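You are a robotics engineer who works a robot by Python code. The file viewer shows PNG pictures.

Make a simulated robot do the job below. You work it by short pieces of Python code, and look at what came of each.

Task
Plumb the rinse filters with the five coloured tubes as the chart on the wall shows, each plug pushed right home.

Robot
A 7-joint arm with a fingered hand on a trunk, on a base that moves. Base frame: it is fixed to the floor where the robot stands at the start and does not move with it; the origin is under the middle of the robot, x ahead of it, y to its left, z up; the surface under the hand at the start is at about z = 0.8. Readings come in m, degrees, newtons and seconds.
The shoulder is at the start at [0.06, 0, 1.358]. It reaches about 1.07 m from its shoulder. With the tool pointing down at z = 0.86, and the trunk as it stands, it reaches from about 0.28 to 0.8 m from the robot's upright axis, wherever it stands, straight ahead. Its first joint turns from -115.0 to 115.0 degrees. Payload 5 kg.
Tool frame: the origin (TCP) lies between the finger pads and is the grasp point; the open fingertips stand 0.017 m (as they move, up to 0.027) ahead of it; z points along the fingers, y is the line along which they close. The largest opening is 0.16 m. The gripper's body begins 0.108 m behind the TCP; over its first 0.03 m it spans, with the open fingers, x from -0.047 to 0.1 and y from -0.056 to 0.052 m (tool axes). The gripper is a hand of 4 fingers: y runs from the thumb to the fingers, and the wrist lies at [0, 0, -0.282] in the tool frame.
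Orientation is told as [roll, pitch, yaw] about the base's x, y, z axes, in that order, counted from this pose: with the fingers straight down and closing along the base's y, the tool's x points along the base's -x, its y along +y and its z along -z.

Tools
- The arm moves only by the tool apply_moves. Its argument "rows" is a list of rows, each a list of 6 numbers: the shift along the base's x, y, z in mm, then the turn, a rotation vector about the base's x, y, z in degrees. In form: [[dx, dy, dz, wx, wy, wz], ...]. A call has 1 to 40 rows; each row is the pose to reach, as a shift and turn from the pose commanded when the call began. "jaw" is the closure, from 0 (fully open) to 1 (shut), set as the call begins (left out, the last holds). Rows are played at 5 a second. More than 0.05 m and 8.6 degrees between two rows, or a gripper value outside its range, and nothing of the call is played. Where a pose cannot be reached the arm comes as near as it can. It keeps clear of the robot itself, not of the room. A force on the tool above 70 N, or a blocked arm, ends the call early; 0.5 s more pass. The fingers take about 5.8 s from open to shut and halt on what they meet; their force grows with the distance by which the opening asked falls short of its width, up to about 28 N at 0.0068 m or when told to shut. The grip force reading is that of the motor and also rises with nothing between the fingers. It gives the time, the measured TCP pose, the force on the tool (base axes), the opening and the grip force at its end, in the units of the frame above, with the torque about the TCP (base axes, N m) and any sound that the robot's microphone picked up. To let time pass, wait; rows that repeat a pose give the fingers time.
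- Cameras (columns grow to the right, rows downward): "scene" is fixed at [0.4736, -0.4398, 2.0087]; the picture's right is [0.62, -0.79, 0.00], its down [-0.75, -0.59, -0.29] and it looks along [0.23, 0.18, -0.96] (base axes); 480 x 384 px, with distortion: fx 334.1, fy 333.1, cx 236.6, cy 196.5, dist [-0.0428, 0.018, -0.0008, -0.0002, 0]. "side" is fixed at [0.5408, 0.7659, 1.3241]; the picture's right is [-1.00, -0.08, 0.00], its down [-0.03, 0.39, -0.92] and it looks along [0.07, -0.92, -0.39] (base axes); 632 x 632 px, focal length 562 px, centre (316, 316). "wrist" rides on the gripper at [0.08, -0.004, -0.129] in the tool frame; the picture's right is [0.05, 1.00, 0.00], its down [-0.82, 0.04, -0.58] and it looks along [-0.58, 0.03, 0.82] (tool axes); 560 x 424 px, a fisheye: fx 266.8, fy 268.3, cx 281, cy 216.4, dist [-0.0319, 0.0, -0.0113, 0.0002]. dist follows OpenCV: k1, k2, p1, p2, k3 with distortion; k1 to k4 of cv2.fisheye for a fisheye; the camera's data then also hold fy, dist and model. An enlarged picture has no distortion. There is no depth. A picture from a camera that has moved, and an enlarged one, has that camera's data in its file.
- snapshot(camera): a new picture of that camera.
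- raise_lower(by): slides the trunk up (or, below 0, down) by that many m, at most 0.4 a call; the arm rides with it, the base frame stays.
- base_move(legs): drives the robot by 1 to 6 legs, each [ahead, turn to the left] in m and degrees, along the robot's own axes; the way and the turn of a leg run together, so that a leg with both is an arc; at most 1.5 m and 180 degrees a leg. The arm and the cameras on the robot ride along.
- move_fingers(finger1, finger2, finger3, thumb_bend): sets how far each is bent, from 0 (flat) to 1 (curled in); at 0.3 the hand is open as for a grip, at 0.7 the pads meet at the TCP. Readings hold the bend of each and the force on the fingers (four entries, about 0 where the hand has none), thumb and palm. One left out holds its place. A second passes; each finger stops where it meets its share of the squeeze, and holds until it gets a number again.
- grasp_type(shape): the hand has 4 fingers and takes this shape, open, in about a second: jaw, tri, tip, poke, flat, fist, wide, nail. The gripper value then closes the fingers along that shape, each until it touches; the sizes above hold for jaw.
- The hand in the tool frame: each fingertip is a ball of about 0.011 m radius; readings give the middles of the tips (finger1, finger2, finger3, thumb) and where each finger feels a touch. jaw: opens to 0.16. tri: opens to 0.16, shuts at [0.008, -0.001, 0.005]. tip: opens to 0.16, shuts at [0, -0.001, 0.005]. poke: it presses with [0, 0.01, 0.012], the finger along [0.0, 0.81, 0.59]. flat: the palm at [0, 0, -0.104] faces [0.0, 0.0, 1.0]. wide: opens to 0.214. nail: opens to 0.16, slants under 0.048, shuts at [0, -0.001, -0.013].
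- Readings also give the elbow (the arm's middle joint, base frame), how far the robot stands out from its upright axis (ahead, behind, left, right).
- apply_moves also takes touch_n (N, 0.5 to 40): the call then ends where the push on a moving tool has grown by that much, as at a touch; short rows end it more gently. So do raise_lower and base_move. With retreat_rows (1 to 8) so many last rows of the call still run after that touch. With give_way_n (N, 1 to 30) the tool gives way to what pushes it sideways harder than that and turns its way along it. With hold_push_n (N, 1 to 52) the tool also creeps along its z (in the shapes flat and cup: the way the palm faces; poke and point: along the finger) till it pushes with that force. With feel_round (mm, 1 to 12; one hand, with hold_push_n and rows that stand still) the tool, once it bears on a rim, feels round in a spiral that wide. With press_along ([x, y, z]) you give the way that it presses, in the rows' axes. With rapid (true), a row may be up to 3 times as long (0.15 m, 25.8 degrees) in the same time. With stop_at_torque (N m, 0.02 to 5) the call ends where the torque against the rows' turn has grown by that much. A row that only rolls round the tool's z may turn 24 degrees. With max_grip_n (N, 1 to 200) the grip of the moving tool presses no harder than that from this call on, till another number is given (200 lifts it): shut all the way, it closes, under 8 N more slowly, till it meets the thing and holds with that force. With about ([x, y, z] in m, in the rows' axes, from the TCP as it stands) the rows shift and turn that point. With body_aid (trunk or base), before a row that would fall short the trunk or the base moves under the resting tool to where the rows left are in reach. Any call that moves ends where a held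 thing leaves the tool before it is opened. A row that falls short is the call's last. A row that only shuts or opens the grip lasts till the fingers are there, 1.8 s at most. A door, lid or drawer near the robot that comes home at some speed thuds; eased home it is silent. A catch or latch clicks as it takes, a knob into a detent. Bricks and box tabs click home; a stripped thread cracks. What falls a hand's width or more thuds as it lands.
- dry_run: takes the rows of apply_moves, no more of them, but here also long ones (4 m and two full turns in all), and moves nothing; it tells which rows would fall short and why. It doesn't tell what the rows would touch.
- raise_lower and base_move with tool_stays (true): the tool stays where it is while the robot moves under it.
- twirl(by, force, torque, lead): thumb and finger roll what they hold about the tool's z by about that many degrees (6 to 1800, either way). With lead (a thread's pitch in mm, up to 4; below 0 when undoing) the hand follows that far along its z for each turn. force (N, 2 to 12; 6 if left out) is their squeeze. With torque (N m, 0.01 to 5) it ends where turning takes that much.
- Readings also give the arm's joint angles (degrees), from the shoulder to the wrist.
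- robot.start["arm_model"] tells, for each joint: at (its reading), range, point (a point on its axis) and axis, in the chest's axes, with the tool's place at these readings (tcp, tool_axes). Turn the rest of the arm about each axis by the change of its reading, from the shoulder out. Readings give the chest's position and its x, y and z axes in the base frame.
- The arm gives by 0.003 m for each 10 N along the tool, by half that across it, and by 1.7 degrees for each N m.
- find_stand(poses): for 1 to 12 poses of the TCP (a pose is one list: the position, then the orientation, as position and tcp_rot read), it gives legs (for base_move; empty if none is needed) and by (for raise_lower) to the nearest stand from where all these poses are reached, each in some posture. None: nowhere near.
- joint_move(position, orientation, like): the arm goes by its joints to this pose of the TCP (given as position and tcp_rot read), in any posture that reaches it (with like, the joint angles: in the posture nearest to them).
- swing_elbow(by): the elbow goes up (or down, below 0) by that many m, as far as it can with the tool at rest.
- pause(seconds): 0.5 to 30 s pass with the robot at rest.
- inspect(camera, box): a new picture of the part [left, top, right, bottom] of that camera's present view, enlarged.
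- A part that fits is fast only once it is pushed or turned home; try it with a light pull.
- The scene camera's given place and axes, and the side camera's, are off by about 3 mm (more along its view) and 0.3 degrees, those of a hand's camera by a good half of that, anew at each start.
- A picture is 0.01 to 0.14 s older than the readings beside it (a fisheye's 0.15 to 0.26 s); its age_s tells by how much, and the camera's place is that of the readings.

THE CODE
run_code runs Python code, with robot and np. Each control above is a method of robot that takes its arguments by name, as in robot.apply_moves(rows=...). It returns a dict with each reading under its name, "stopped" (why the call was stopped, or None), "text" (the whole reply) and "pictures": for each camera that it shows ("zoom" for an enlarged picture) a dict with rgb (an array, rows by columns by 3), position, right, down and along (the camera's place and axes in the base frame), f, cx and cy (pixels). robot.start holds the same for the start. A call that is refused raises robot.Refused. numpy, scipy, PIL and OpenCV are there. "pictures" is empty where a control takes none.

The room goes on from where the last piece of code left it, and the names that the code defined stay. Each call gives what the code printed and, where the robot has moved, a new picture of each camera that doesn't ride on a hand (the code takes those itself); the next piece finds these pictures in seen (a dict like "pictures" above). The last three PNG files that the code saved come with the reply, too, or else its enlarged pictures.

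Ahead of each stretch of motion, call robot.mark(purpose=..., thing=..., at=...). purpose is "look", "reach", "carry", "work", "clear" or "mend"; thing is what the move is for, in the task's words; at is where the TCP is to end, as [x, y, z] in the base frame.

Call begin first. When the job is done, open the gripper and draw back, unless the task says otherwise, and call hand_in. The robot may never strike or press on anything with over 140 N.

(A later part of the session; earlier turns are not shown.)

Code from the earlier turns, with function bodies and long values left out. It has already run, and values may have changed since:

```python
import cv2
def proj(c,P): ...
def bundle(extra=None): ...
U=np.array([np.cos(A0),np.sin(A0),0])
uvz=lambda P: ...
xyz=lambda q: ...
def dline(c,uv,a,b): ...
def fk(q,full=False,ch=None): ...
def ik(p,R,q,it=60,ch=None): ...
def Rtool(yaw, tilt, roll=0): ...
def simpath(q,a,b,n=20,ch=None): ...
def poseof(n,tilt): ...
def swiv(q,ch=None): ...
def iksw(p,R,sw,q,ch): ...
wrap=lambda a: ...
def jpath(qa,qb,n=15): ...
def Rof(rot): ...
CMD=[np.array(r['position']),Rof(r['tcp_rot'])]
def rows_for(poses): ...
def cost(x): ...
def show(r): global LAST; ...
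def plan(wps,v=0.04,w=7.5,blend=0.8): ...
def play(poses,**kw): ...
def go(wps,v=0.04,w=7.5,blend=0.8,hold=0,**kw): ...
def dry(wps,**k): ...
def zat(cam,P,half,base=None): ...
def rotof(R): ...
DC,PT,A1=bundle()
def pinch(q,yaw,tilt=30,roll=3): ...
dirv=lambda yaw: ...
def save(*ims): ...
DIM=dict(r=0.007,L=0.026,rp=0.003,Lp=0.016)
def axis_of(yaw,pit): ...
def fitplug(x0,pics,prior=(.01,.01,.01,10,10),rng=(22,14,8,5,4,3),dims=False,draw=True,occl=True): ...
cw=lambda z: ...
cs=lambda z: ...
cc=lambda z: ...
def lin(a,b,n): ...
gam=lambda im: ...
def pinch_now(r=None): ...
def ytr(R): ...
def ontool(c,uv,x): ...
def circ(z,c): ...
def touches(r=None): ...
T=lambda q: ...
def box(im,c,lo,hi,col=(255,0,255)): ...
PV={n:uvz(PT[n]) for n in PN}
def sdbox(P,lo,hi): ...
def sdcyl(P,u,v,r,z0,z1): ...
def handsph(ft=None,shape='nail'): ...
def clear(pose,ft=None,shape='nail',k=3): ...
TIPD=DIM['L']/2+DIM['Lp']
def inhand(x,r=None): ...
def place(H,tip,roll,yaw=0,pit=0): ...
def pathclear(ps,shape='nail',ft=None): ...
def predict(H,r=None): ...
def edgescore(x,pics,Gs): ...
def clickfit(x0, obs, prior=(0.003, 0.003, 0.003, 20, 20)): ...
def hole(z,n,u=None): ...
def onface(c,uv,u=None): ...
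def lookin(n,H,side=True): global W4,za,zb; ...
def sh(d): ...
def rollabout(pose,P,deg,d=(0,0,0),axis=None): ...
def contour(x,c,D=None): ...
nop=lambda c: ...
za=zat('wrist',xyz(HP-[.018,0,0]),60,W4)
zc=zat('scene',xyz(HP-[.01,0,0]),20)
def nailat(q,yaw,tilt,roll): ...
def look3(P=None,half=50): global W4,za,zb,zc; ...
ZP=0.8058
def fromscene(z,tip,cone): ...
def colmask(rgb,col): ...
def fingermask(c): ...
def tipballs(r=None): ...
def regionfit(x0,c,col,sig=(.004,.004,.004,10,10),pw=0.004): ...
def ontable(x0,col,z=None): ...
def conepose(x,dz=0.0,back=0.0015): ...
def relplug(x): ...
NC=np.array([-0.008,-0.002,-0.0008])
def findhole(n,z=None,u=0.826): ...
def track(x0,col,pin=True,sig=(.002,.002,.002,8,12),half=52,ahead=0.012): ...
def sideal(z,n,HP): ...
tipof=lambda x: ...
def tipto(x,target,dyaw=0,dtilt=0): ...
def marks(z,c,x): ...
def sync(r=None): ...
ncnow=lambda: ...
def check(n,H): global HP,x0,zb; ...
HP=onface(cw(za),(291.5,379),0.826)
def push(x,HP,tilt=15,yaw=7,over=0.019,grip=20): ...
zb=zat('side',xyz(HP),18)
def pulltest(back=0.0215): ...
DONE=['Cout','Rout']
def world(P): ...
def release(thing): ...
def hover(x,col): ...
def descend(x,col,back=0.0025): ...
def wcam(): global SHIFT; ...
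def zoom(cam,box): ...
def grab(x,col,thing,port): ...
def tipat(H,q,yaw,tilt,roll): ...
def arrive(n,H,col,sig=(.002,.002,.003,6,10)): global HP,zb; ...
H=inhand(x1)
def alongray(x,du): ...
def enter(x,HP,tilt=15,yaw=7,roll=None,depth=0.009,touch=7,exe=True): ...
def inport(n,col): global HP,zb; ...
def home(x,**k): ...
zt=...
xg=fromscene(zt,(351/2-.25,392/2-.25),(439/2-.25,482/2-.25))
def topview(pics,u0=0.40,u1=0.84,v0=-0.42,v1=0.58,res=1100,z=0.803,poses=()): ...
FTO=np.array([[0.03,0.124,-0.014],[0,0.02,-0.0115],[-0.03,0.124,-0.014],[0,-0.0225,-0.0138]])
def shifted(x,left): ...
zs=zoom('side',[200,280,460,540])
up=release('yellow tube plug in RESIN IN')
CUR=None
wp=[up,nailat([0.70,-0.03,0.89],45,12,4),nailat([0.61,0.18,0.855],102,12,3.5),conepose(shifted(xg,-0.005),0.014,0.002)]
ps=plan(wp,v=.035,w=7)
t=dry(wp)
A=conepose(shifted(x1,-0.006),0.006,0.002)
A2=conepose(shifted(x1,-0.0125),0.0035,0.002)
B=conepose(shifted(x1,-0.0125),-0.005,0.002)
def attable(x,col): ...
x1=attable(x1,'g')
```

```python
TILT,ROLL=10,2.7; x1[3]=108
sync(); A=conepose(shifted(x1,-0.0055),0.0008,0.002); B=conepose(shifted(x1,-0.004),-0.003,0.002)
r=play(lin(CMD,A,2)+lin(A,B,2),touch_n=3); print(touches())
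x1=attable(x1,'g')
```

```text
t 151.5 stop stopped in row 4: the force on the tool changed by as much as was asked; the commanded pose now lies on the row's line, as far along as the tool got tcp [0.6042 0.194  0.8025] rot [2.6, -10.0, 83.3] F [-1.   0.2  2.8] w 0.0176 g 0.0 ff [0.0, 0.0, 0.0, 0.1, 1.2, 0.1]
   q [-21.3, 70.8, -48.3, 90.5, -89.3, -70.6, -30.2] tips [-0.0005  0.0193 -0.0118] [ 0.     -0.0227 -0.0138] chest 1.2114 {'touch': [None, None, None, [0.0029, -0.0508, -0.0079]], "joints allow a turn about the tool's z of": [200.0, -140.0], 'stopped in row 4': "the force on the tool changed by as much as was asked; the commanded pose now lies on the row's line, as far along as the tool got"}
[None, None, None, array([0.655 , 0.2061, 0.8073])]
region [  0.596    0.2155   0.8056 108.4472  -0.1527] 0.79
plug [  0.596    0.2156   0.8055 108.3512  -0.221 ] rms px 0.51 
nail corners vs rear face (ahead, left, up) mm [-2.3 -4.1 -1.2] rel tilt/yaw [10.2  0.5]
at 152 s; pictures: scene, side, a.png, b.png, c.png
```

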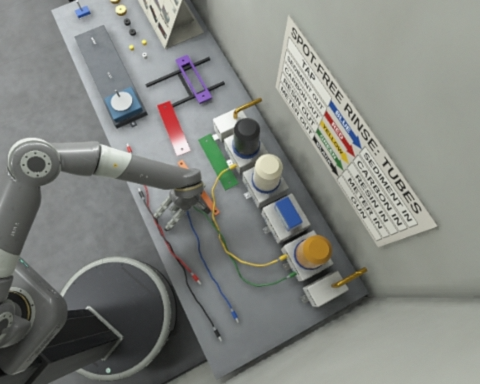

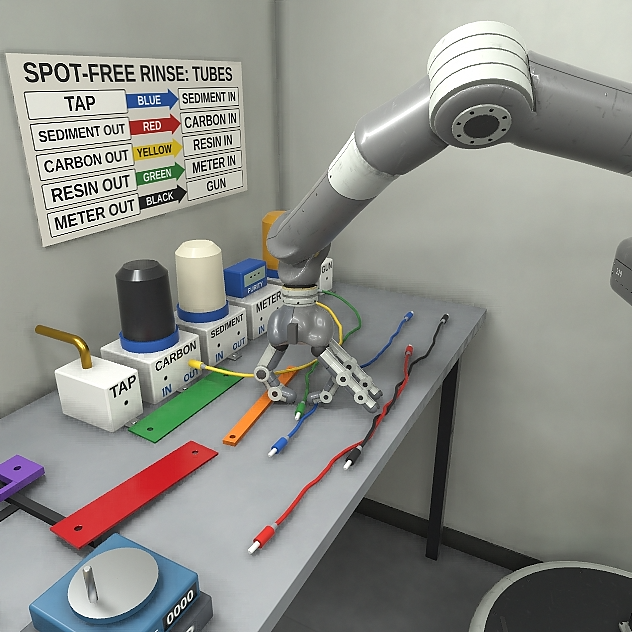

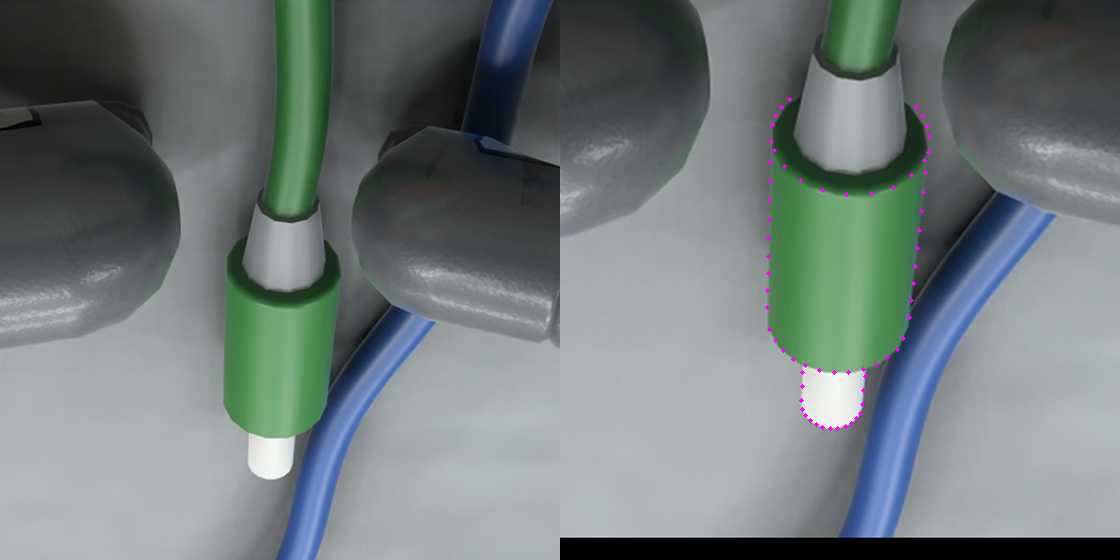

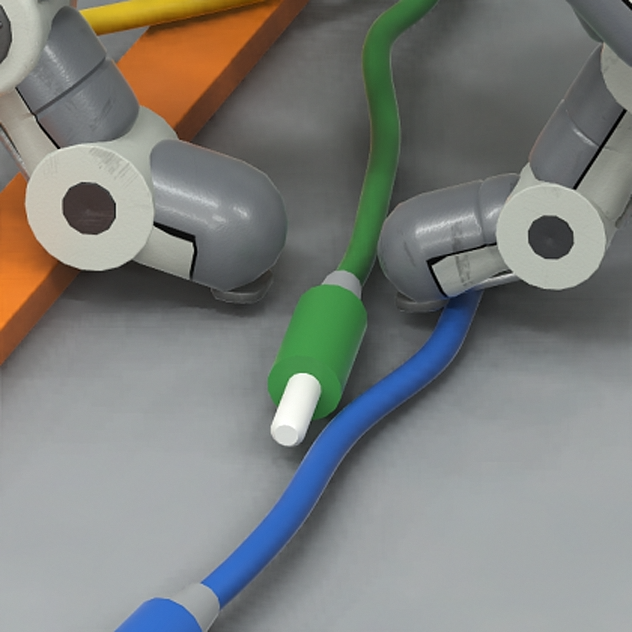

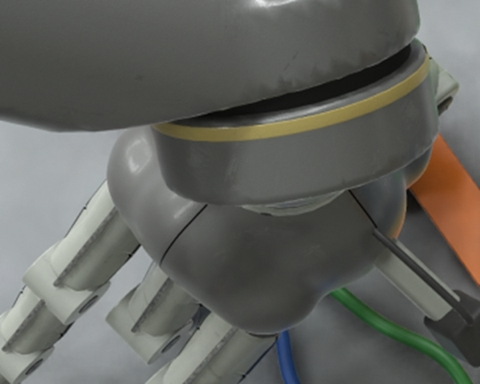

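```python
HY=H
def grab(x,col,thing,port,lift=(0,0,0.04),shift=(0,0,-0.0005)):
    global CUR
    sync(); r=play([sh(shift)],jaw=1.0,max_grip_n=12); print(touches())
    sep=r['fingertips'][1][1]-r['fingertips'][3][1]; print('sep',sep); ff=r['finger forces']
    if not(0.021<sep<0.0268 and min(ff[1],ff[4])>0.6): look3(x[:3]-0.010*dirv(x[3]),52); print('GRIP?'); return None
    robot.mark(purpose='carry',thing=thing,at=(PT[port]-0.06*U).tolist()); CUR=port
    l=np.array(lift); r=play([sh(l*[k*k,k*k,k]) for k in(.2,.55,.87,1)]); print(touches()); wcam()
    return track(predict(HY),col,sig=(.002,.003,.003,4,8))
x1=grab(x1,'g','green tube plug to METER IN','Min',lift=(0.006,-0.006,0.04),shift=(-0.001,0,-0.0005))
```

```text
t 152.2 stop None tcp [0.6033 0.1938 0.8015] rot [2.6, -10.0, 83.1] F [-0.9 -0.2  3.3] w 0.0087 g 0.0 ff [0.1, 0.1, 0.0, 0.0, 0.0, 0.0]
   q [-21.4, 70.8, -48.3, 90.6, -89.4, -70.6, -30.2] tips [-0.0001  0.0147 -0.0108] [ 0.     -0.0161 -0.0144] chest 1.2114 {"joints allow a turn about the tool's z of": [200.0, -140.0]}
[]
sep 0.0308
GRIP?
at 153 s; pictures: scene, side, a.png, b.png, c.png
```

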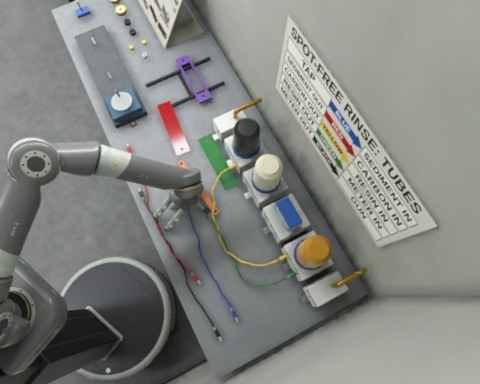

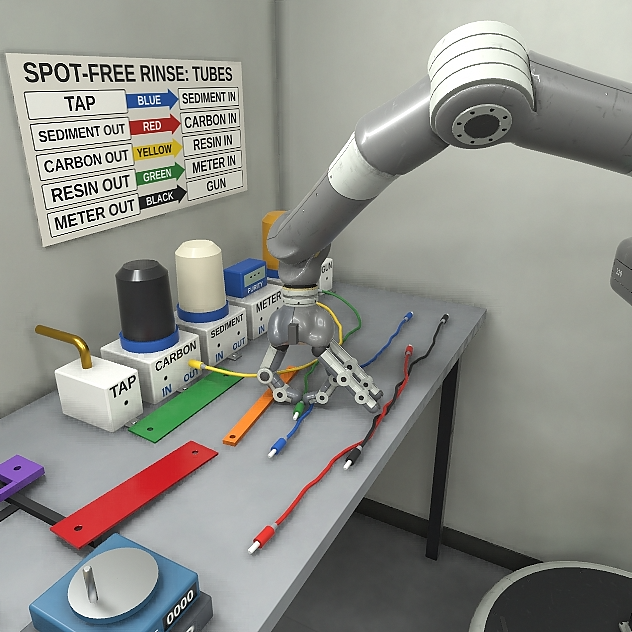

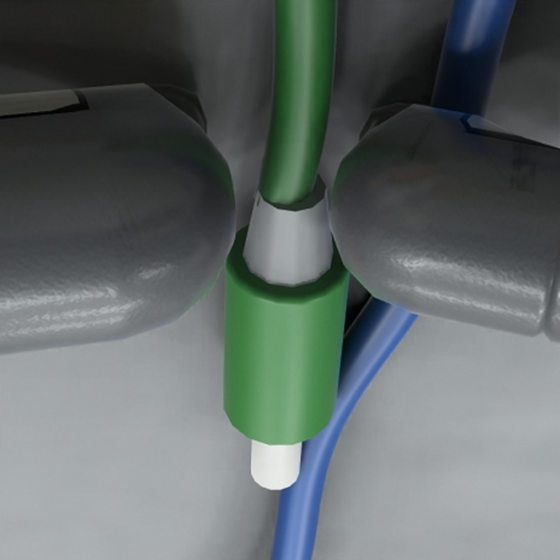

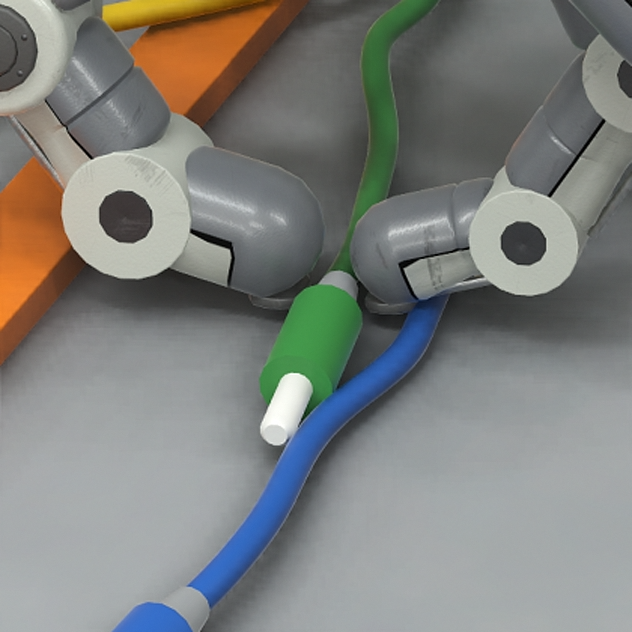

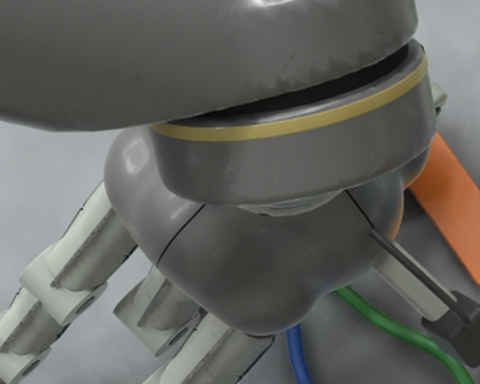

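```python
xg=np.array([0.5965,0.2156,0.8055,108.3,0])
x1=grab(xg,'g','green tube plug to METER IN','Min',lift=(0.006,-0.006,0.04),shift=(0,0,0))
```

```text
t 153.8 stop None tcp [0.6032 0.1934 0.8028] rot [3.2, -9.8, 83.1] F [-0.9  0.4  4.3] w 0.0002 g 11.9 ff [3.6, 5.3, 0.0, 0.0, 5.7, 0.0]
   q [-21.3, 70.9, -48.4, 90.1, -89.9, -71.1, -29.3] tips [ 0.0006  0.0105 -0.0113] [ 0.0002 -0.0115 -0.0142] chest 1.2114 {'mean force': [-1.16, -0.2, 3.61], 'touch': [[0.0323, 0.112, 0.0043], [-0.0056, 0.0021, -0.0026], None, [-0.0049, -0.0041, -0.0047]], "joints allow a turn about the tool's z of": [200.0, -140.0]}
[array([0.5058, 0.1293, 0.7992]), array([0.5998, 0.1977, 0.8064]), None, array([0.6061, 0.1986, 0.808 ])]
sep 0.022
t 155.1 stop None tcp [0.6099 0.1866 0.8423] rot [2.7, -9.9, 83.2] F [-0.7  0.3 -0.1] w 0.0002 g 11.6 ff [0.0, 4.5, 0.1, 0.1, 4.9, 0.0]
   q [-21.4, 67.1, -50.1, 91.2, -91.8, -73.4, -28.1] tips [ 0.0006  0.0105 -0.0113] [ 0.0002 -0.0115 -0.0142] chest 1.2114 {'touch': [None, [-0.0056, 0.0026, -0.0027], None, [-0.0041, -0.0038, -0.0048]], "joints allow a turn about the tool's z of": [200.0, -140.0]}
[None, array([0.606 , 0.1907, 0.846 ]), None, array([0.6128, 0.1909, 0.8476])]
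region [  0.6009   0.2146   0.8432 111.8974   8.5995] 0.46
plug [  0.6017   0.213    0.8448 112.7019   7.0716] rms px 0.42 
nail corners vs rear face (ahead, left, up) mm [-5.8 -1.3  1.4] rel tilt/yaw [3.1 5.1]
pin tip [0.5906 0.2394 0.8484]
at 155 s; pictures: scene, side, a.png, b.png, c.png
```

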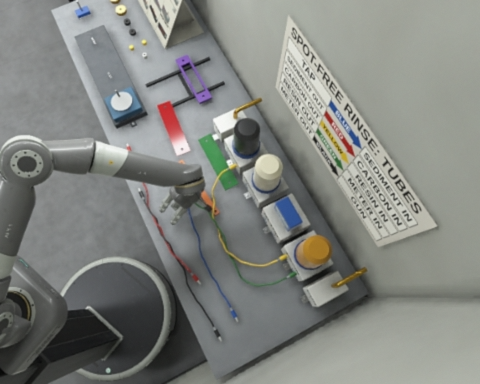

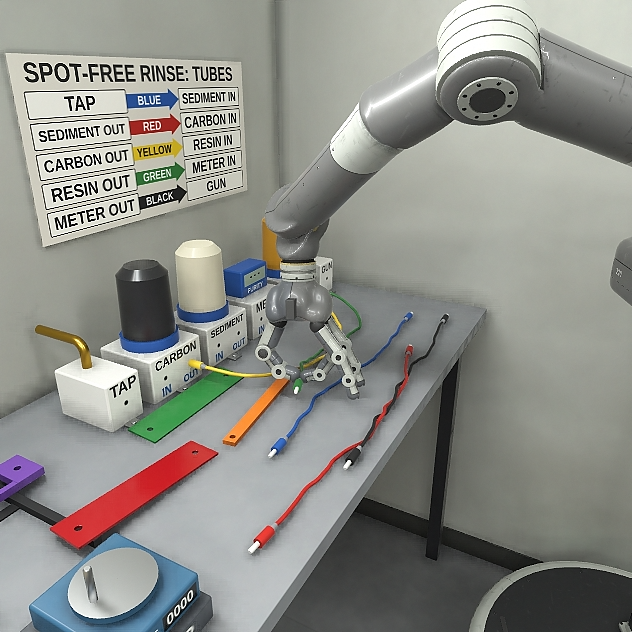

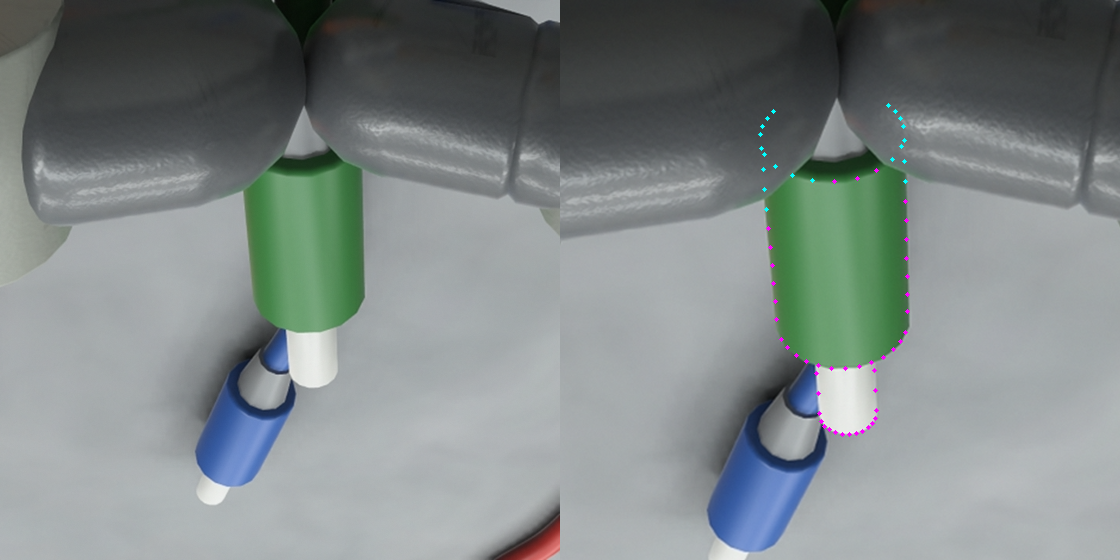

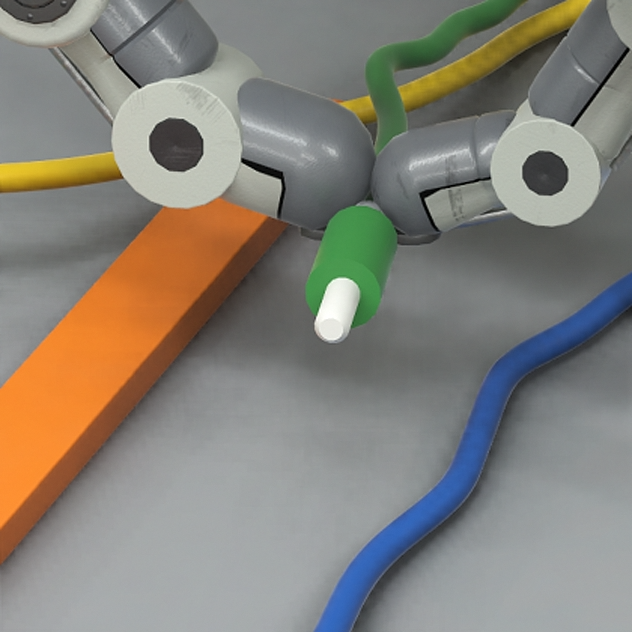

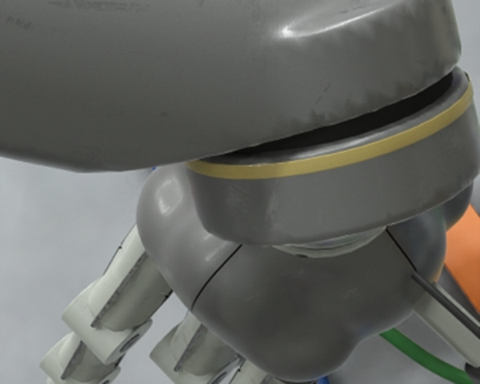

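```python
H=inhand(x1)
wp=[tipat(H,[0.68,0.165,0.885],60,8,3),tipat(H,[0.775,0.02,0.875],12,5,3),tipat(H,PV['Min']+[-0.009,0.002,-0.001],0,3,3)]
ps=plan(wp,v=.022,w=6); print(pathclear(ps)); t=dry(wp); print(t)
if t.startswith('every') and pathclear(ps)[0]>4:
    r=play(ps+[ps[-1]]); print(touches()); x1=arrive('Min',H,'g')
```

```text
(20.0, 'f3-block')
every row is in reach

t 159.8 stop None tcp [ 0.7636 -0.0194  0.8362] rot [2.9, -2.8, -23.8] F [ 0.3  0.3 -0.2] w 0.0002 g 12.0 ff [0.0, 3.5, 0.0, 0.0, 3.1, 0.1]
   q [3.2, 78.2, -54.2, 64.0, -92.9, -75.6, 76.1] tips [ 0.0006  0.0105 -0.0113] [ 0.0002 -0.0115 -0.0142] chest 1.2112 {'touch': [None, [-0.0044, 0.0037, -0.0039], None, [-0.0041, -0.0039, -0.0046]], "joints allow a turn about the tool's z of": [90.0, -250.0]}
[None, array([ 0.7678, -0.0159,  0.8405]), None, array([ 0.7675, -0.0235,  0.8408])]
hole [ 0.826  -0.0147  0.838 ] score 0.85 px [301.251  378.0003]
region [ 0.7921 -0.0173  0.8352  8.7737  1.6719] 0.51
plug [ 0.7911 -0.0169  0.8361  7.1517  1.192 ] rms px 0.43 
depth factor 0.9675
plug [ 0.7874 -0.0175  0.8395  7.4273  0.3561] rms px 0.33 
nail corners vs rear face (ahead, left, up) mm [-3.3 -1.5 -1.5] rel tilt/yaw [2.8 6.8]
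tip-hole [-0.01    0.0009  0.0018] (array([ 0.1, -0.4,  0.6]), array([-0. , -0.4, -0.6]), array([-0. ,  0.4, -0. ]))
at 160 s; pictures: scene, side, a.png, b.png, c.png
```

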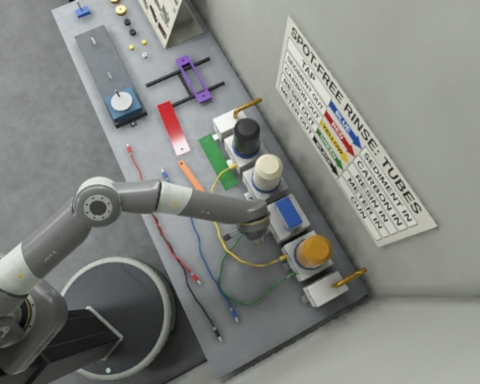

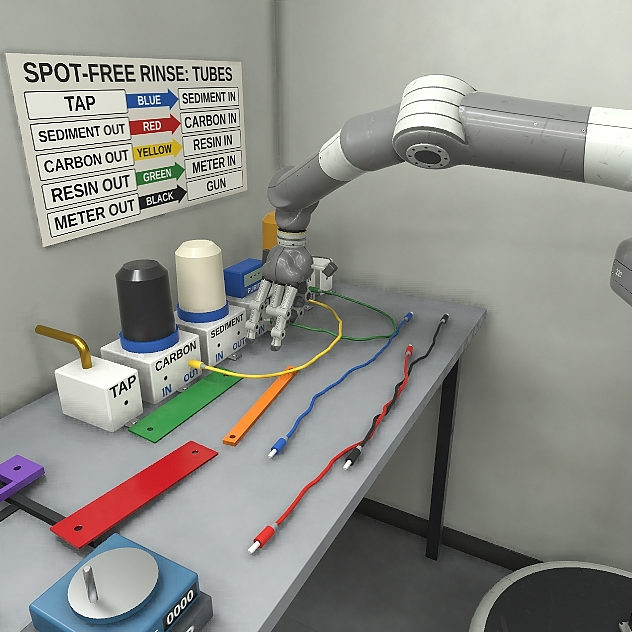

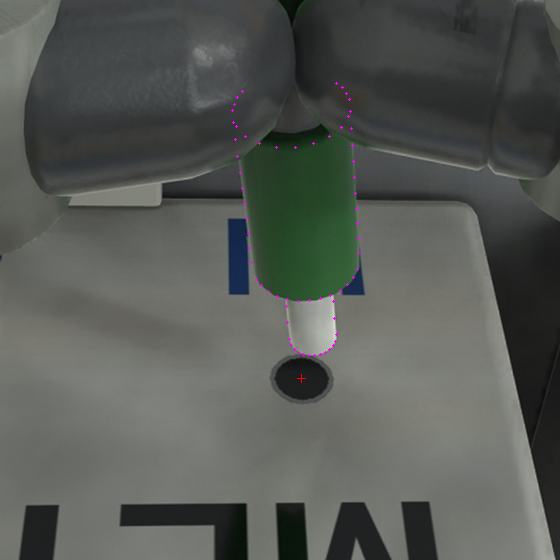

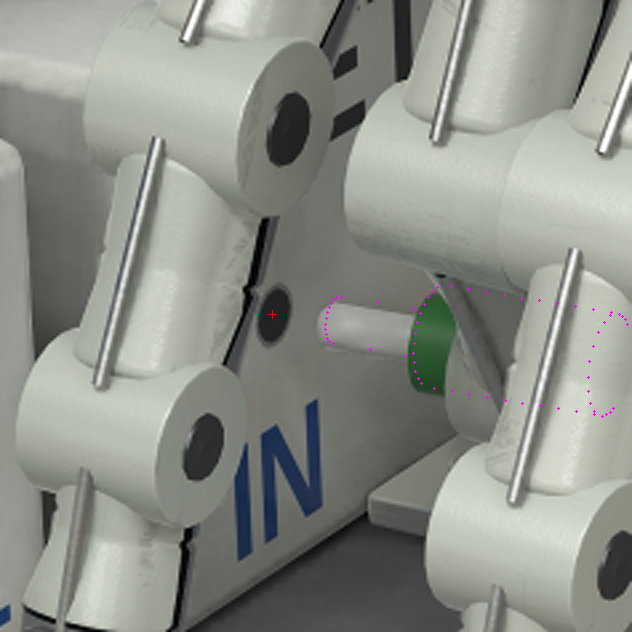

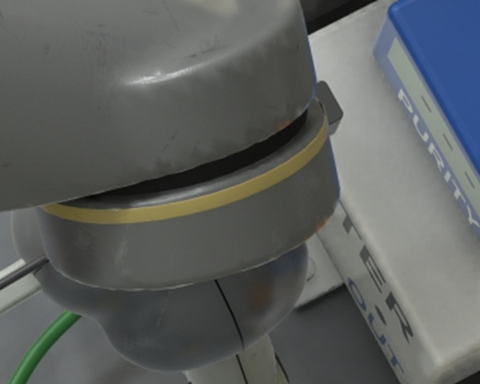

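```python
ZC=-0.0021
def plugin(x,n,col,thing,tilt=11,yaw=4,ptilt=13,pyaw=6,roll=None,over=0.0185):
    robot.mark(purpose='work',thing=thing,at=(PT[n]-0.034*U).tolist())
    r=enter(x,HP,tilt=tilt,yaw=yaw,roll=roll); x2=inport(n,col); d=tipof(x2)-HP
    if d[0]>0.0035 and np.linalg.norm(d[1:])<0.0015:
        im=home(x2,tilt=ptilt,yaw=pyaw,over=over); return x2,im
    print('not in'); return x2,None
def home(x,**k):
    r=push(x,HP,**k); F=-uvz(r['wrist_force'])[0]
    if r.get('heard'):
        im=pulltest(F/2300+0.0045); DONE.append(CUR); return im
    look3(HP-[.02,0,0],52); save(za,zat('side',xyz(HP),18),zc); return None
x1=alongray(x1,0.0007)
x2,im=plugin(x1,'Min','g','green tube plug into METER IN',tilt=9,yaw=3)
if im is not None:
    zs=zoom('side',[260,270,460,470]); zt=zoom('scene',[140,150,240,230])
    save(im,zs,cv2.resize(zt['rgb'],None,fx=2,fy=2,interpolation=cv2.INTER_CUBIC))
```

```text
(7.2, 'f3-block') [('f3-block', -1.8), ('f3-can', 17.3), ('f1-table', 19.0)]
t 161.9 stop None tcp [ 0.78   -0.0164  0.8349] rot [3.1, -8.6, -22.1] F [-3.4 -1.4 -1. ] w 0.0002 g 12.0 ff [0.0, 5.8, 0.0, 0.1, 10.3, 0.1]
   q [1.8, 77.6, -54.2, 67.3, -89.9, -68.9, 68.0] tips [ 0.0006  0.0105 -0.0113] [ 0.0001 -0.0129 -0.0123] chest 1.2112 {'touch': [None, [-0.0037, 0.0024, -0.0039], None, [-0.0069, -0.0039, -0.0019]], "joints allow a turn about the tool's z of": [100.0, -240.0]}
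[None, array([ 0.783 , -0.0141,  0.8394]), None, array([ 0.7868, -0.0202,  0.8376])]
hole [ 0.826  -0.0152  0.8372] score 0.39 px [270.4187 346.3194]
from grip and hole [ 0.8027 -0.0161  0.8379  2.0934 -1.7554]
plug [ 0.8047 -0.0161  0.8379  2.2733 -1.6851] rms px 0.44 
nail corners vs rear face (ahead, left, up) mm [-3.4 -0.9 -0.8] rel tilt/yaw [10.5 -0.3]
tip-hole [ 0.0075  0.0002 -0.0001]
rear off [-0.0014  0.0011] to go 0.00845703639541362 [('f3-block', 3.7), ('f1-table', 15.5), ('th-block', 19.7)]
t 165.0 stop None tcp [ 0.7928 -0.015   0.8328] rot [3.1, -12.3, -18.9] F [-41.2   2.7   2.5] w 0.0002 g 19.7 ff [0.0, 22.5, 0.0, 0.0, 31.0, 0.0]
   q [2.5, 78.1, -53.3, 67.0, -87.8, -65.7, 61.5] tips [-0.0001  0.0113 -0.0113] [-0.0001 -0.0118 -0.0133] chest 1.2117 {'touch': [None, [-0.0001, 0.0041, -0.0073], None, [-0.0061, -0.0041, -0.0027]], "joints allow a turn about the tool's z of": [110.0, -230.0], 'heard': 'snap'}
[None, array([ 0.7909, -0.0114,  0.8402]), None, array([ 0.7986, -0.0187,  0.8365])]
t 166.4 stop None tcp [ 0.7878 -0.0134  0.8336] rot [3.2, -13.2, -19.1] F [ 2.5 -2.1 -0.1] w 0.0002 g 19.6 ff [0.0, 1.9, 0.0, 0.1, 9.0, 0.1]
   q [1.0, 76.6, -53.3, 71.1, -86.6, -63.9, 58.3] tips [ 0.0006  0.0097 -0.0104] [ 0.0007 -0.0123 -0.0124] chest 1.2122 {'touch': [None, [-0.003, 0.0026, -0.0064], None, [-0.0057, -0.0037, -0.0021]], "joints allow a turn about the tool's z of": [110.0, -230.0]}
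at 166 s; pictures: scene, side, a.png, b.png, c.png
```

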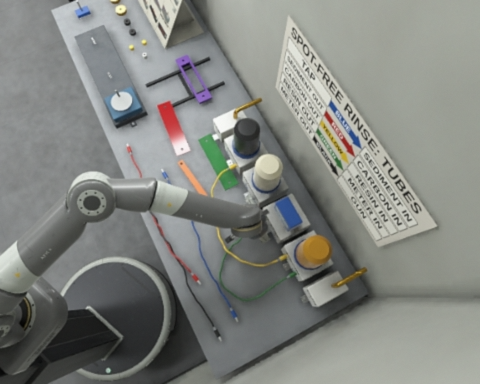

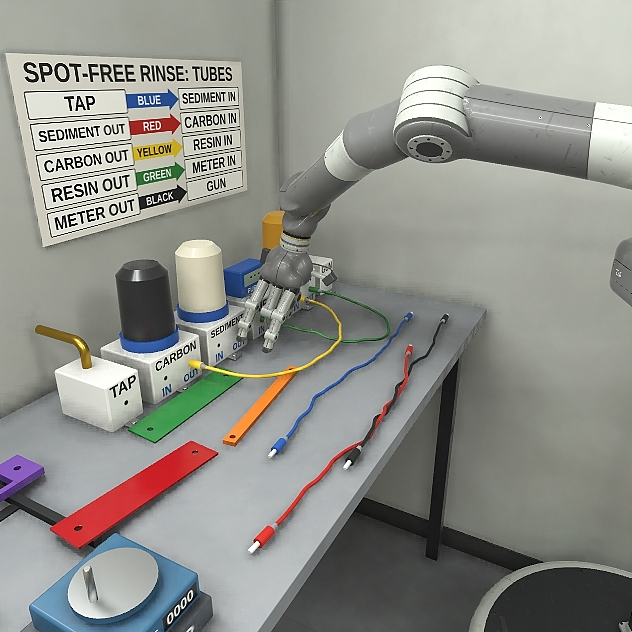

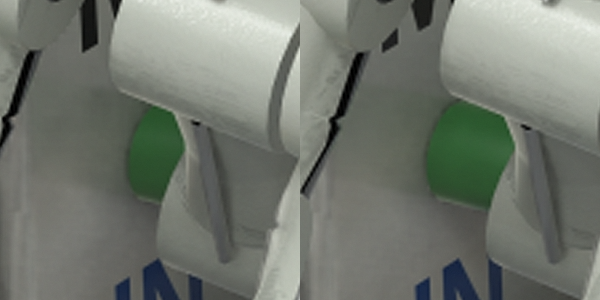

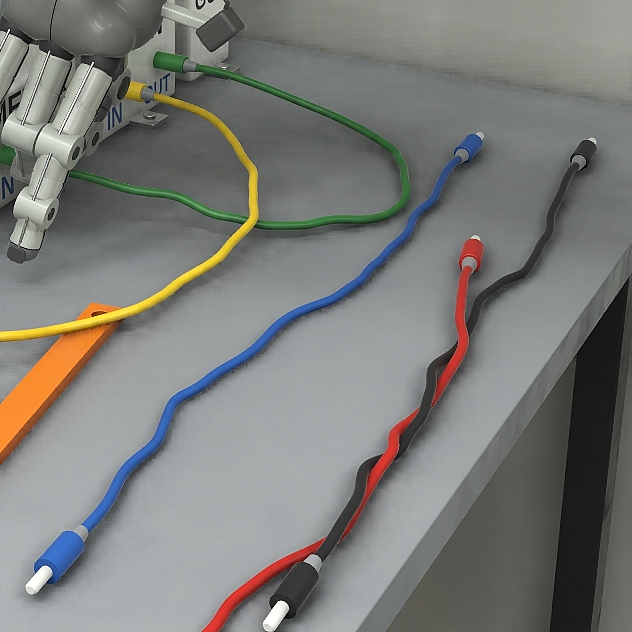

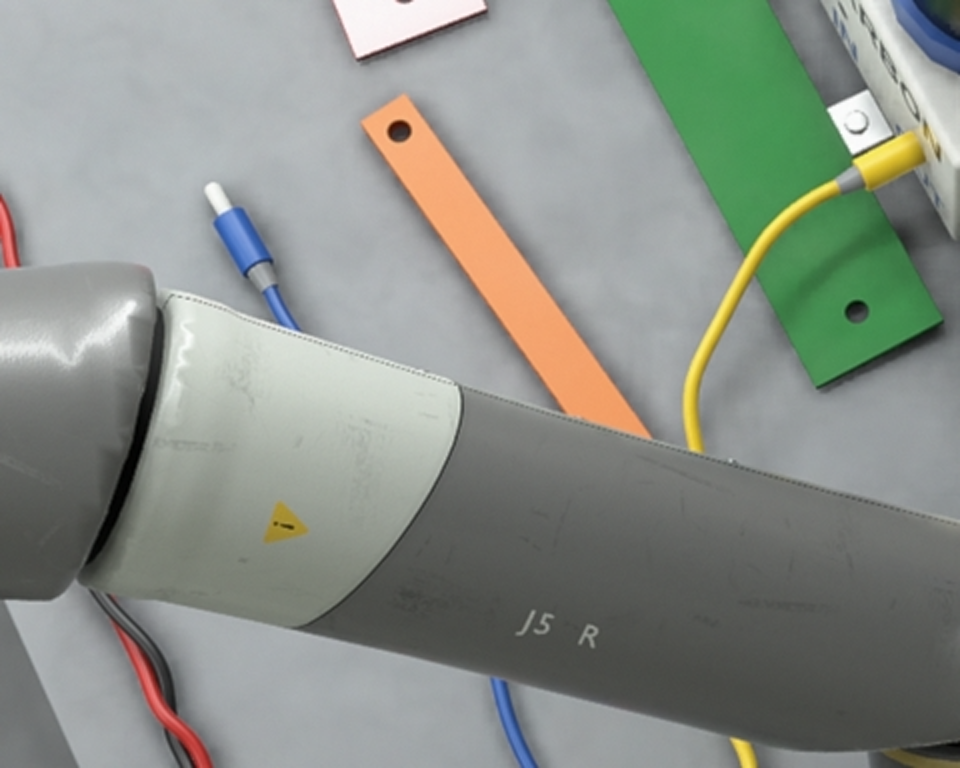

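```python
print(DIM,NC,ZP,TIPD,HY,ZC)
s=robot.snapshot(camera='side')['pictures']['side']; sc=robot.snapshot(camera='scene')['pictures']['scene']
save(s['rgb'],cv2.resize(sc['rgb'],None,fx=2,fy=2),cv2.resize(zt['rgb'],None,fx=2,fy=2))
```

```text
{'r': 0.00697, 'L': 0.0257, 'rp': 0.0032, 'Lp': 0.016} [-0.008  -0.002  -0.0008] 0.8058 0.02885 (array([-0.0532, -0.    ,  0.0062]), array([-0.9836,  0.0532,  0.1725])) -0.0021
at 166 s; pictures: a.png, b.png, c.png
```

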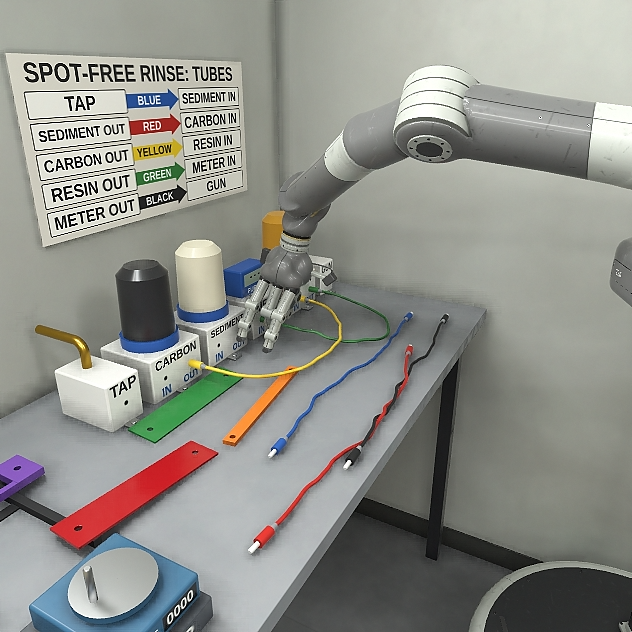

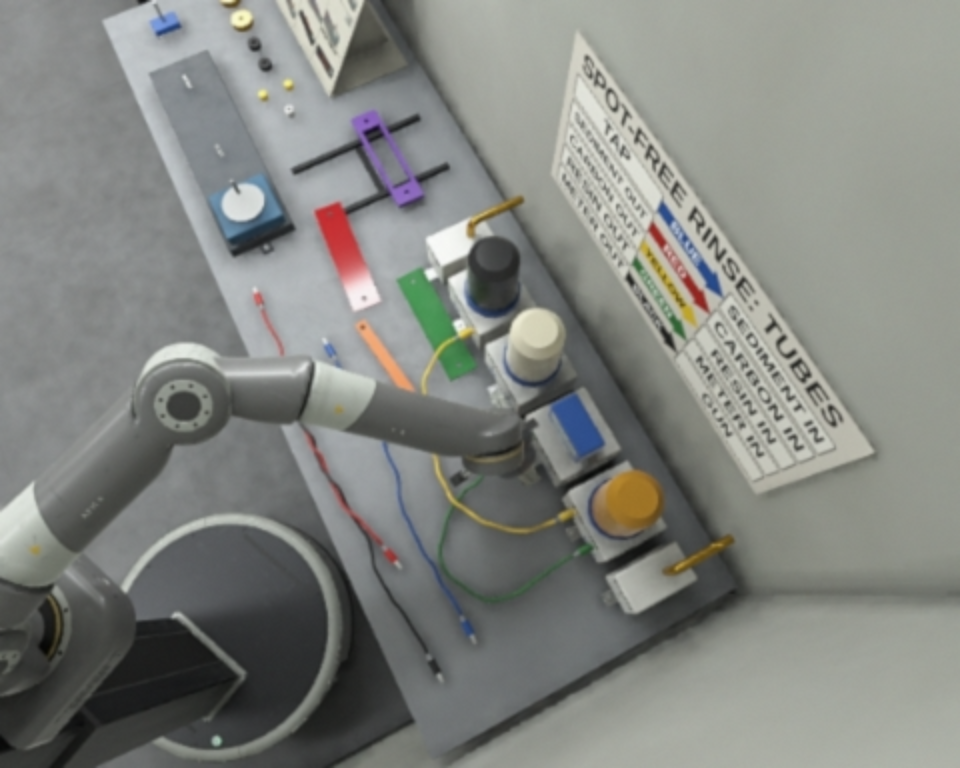

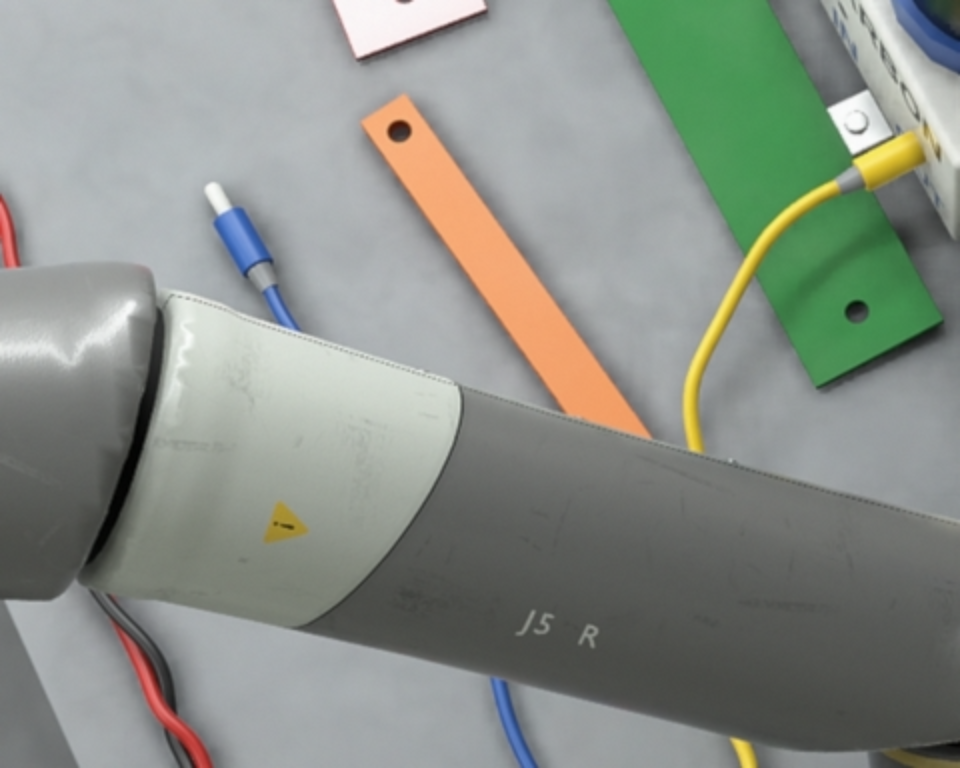

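```python
print(zt['rgb'].shape)
x=fromscene(zt,(210/2-.25,184/2-.25),(270/2-.25,289/2-.25)); print(x)
TILT,ROLL=12,3.5
save(topview([cc(zt)],0.42,0.84,0.15,0.5,2000,poses=[conepose(x,-0.002,0.002)]))
```

```text
(384, 480, 3)
len 0.05258180496768313
[ 0.572   0.3182  0.8058 93.3856  0.    ]
at 166 s; pictures: a.png
```

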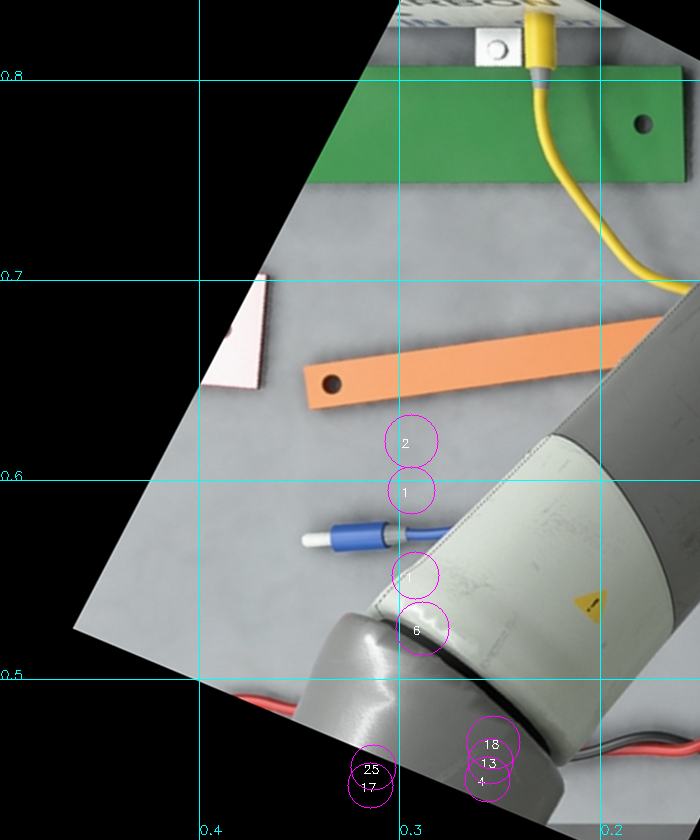

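```python
TILT,ROLL=11,3.5
up=release('green tube plug in METER IN'); CUR=None
robot.mark(purpose='reach',thing='blue tube plug',at=conepose(x,-0.002,0.002)[0].tolist())
wp=[up,nailat([0.72,0.03,0.91],20,12,4),nailat([0.58,0.28,0.885],x[3]-6,11,3.5),nailat([x[0],x[1]-0.016,0.85],x[3],11,3.5),conepose(x,0.014,0.002)]
ps=plan(wp,v=.035,w=7); print(pathclear(ps)); d=dry(wp); print(d)
```

```text
t 167.7 stop None tcp [ 0.7857 -0.0122  0.8337] rot [3.2, -13.2, -18.9] F [ 0.9  0.7 -0.6] w 0.0203 g 0.0 ff [0.0, 0.1, 0.1, 0.1, 0.0, 0.0]
   q [0.9, 76.5, -53.2, 71.3, -86.6, -63.9, 58.0] tips [ 0.0001  0.0204 -0.0118] [ 0.     -0.0228 -0.0138] chest 1.2122 {'mean force': [1.07, -1.12, -0.08], "joints allow a turn about the tool's z of": [110.0, -230.0]}
(8.4, 'th-plug')
every row is in reach
at 168 s; pictures: scene, side
```

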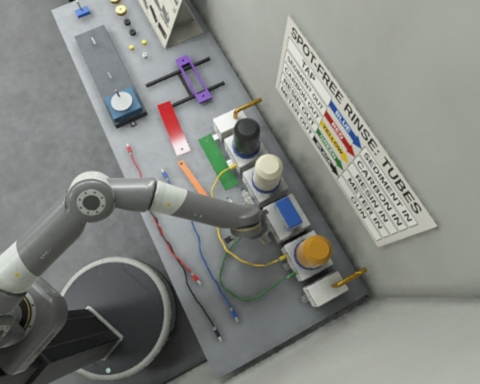

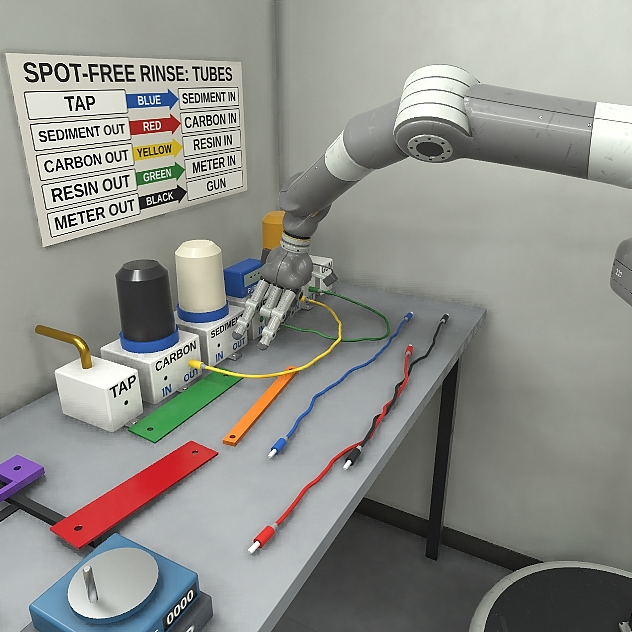

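```python
r=play(ps+[ps[-1]]); x1=hover(x,'b')
```

```text
t 171.9 stop None tcp [0.5689 0.2987 0.8167] rot [3.6, -11.0, 68.9] F [ 0.3 -0.3  0.5] w 0.0202 g 0.1 ff [0.0, 0.0, 0.0, 0.0, 0.0, 0.0]
   q [-31.5, 67.7, -47.4, 93.7, -87.4, -67.5, -10.5] tips [ 0.0001  0.0204 -0.0118] [ 0.     -0.0228 -0.0138] chest 1.2128 {"joints allow a turn about the tool's z of": [180.0, -160.0]}
region [ 0.5721  0.318   0.8053 93.6192 -0.2219] 0.81
plug [ 0.5721  0.318   0.8053 93.7296 -0.4013] rms px 0.60 
nail corners vs rear face (ahead, left, up) mm [ 0.6  1.6 14. ] rel tilt/yaw [11.5 -0.1]
at 172 s; pictures: scene, side, a.png, b.png, c.png
```

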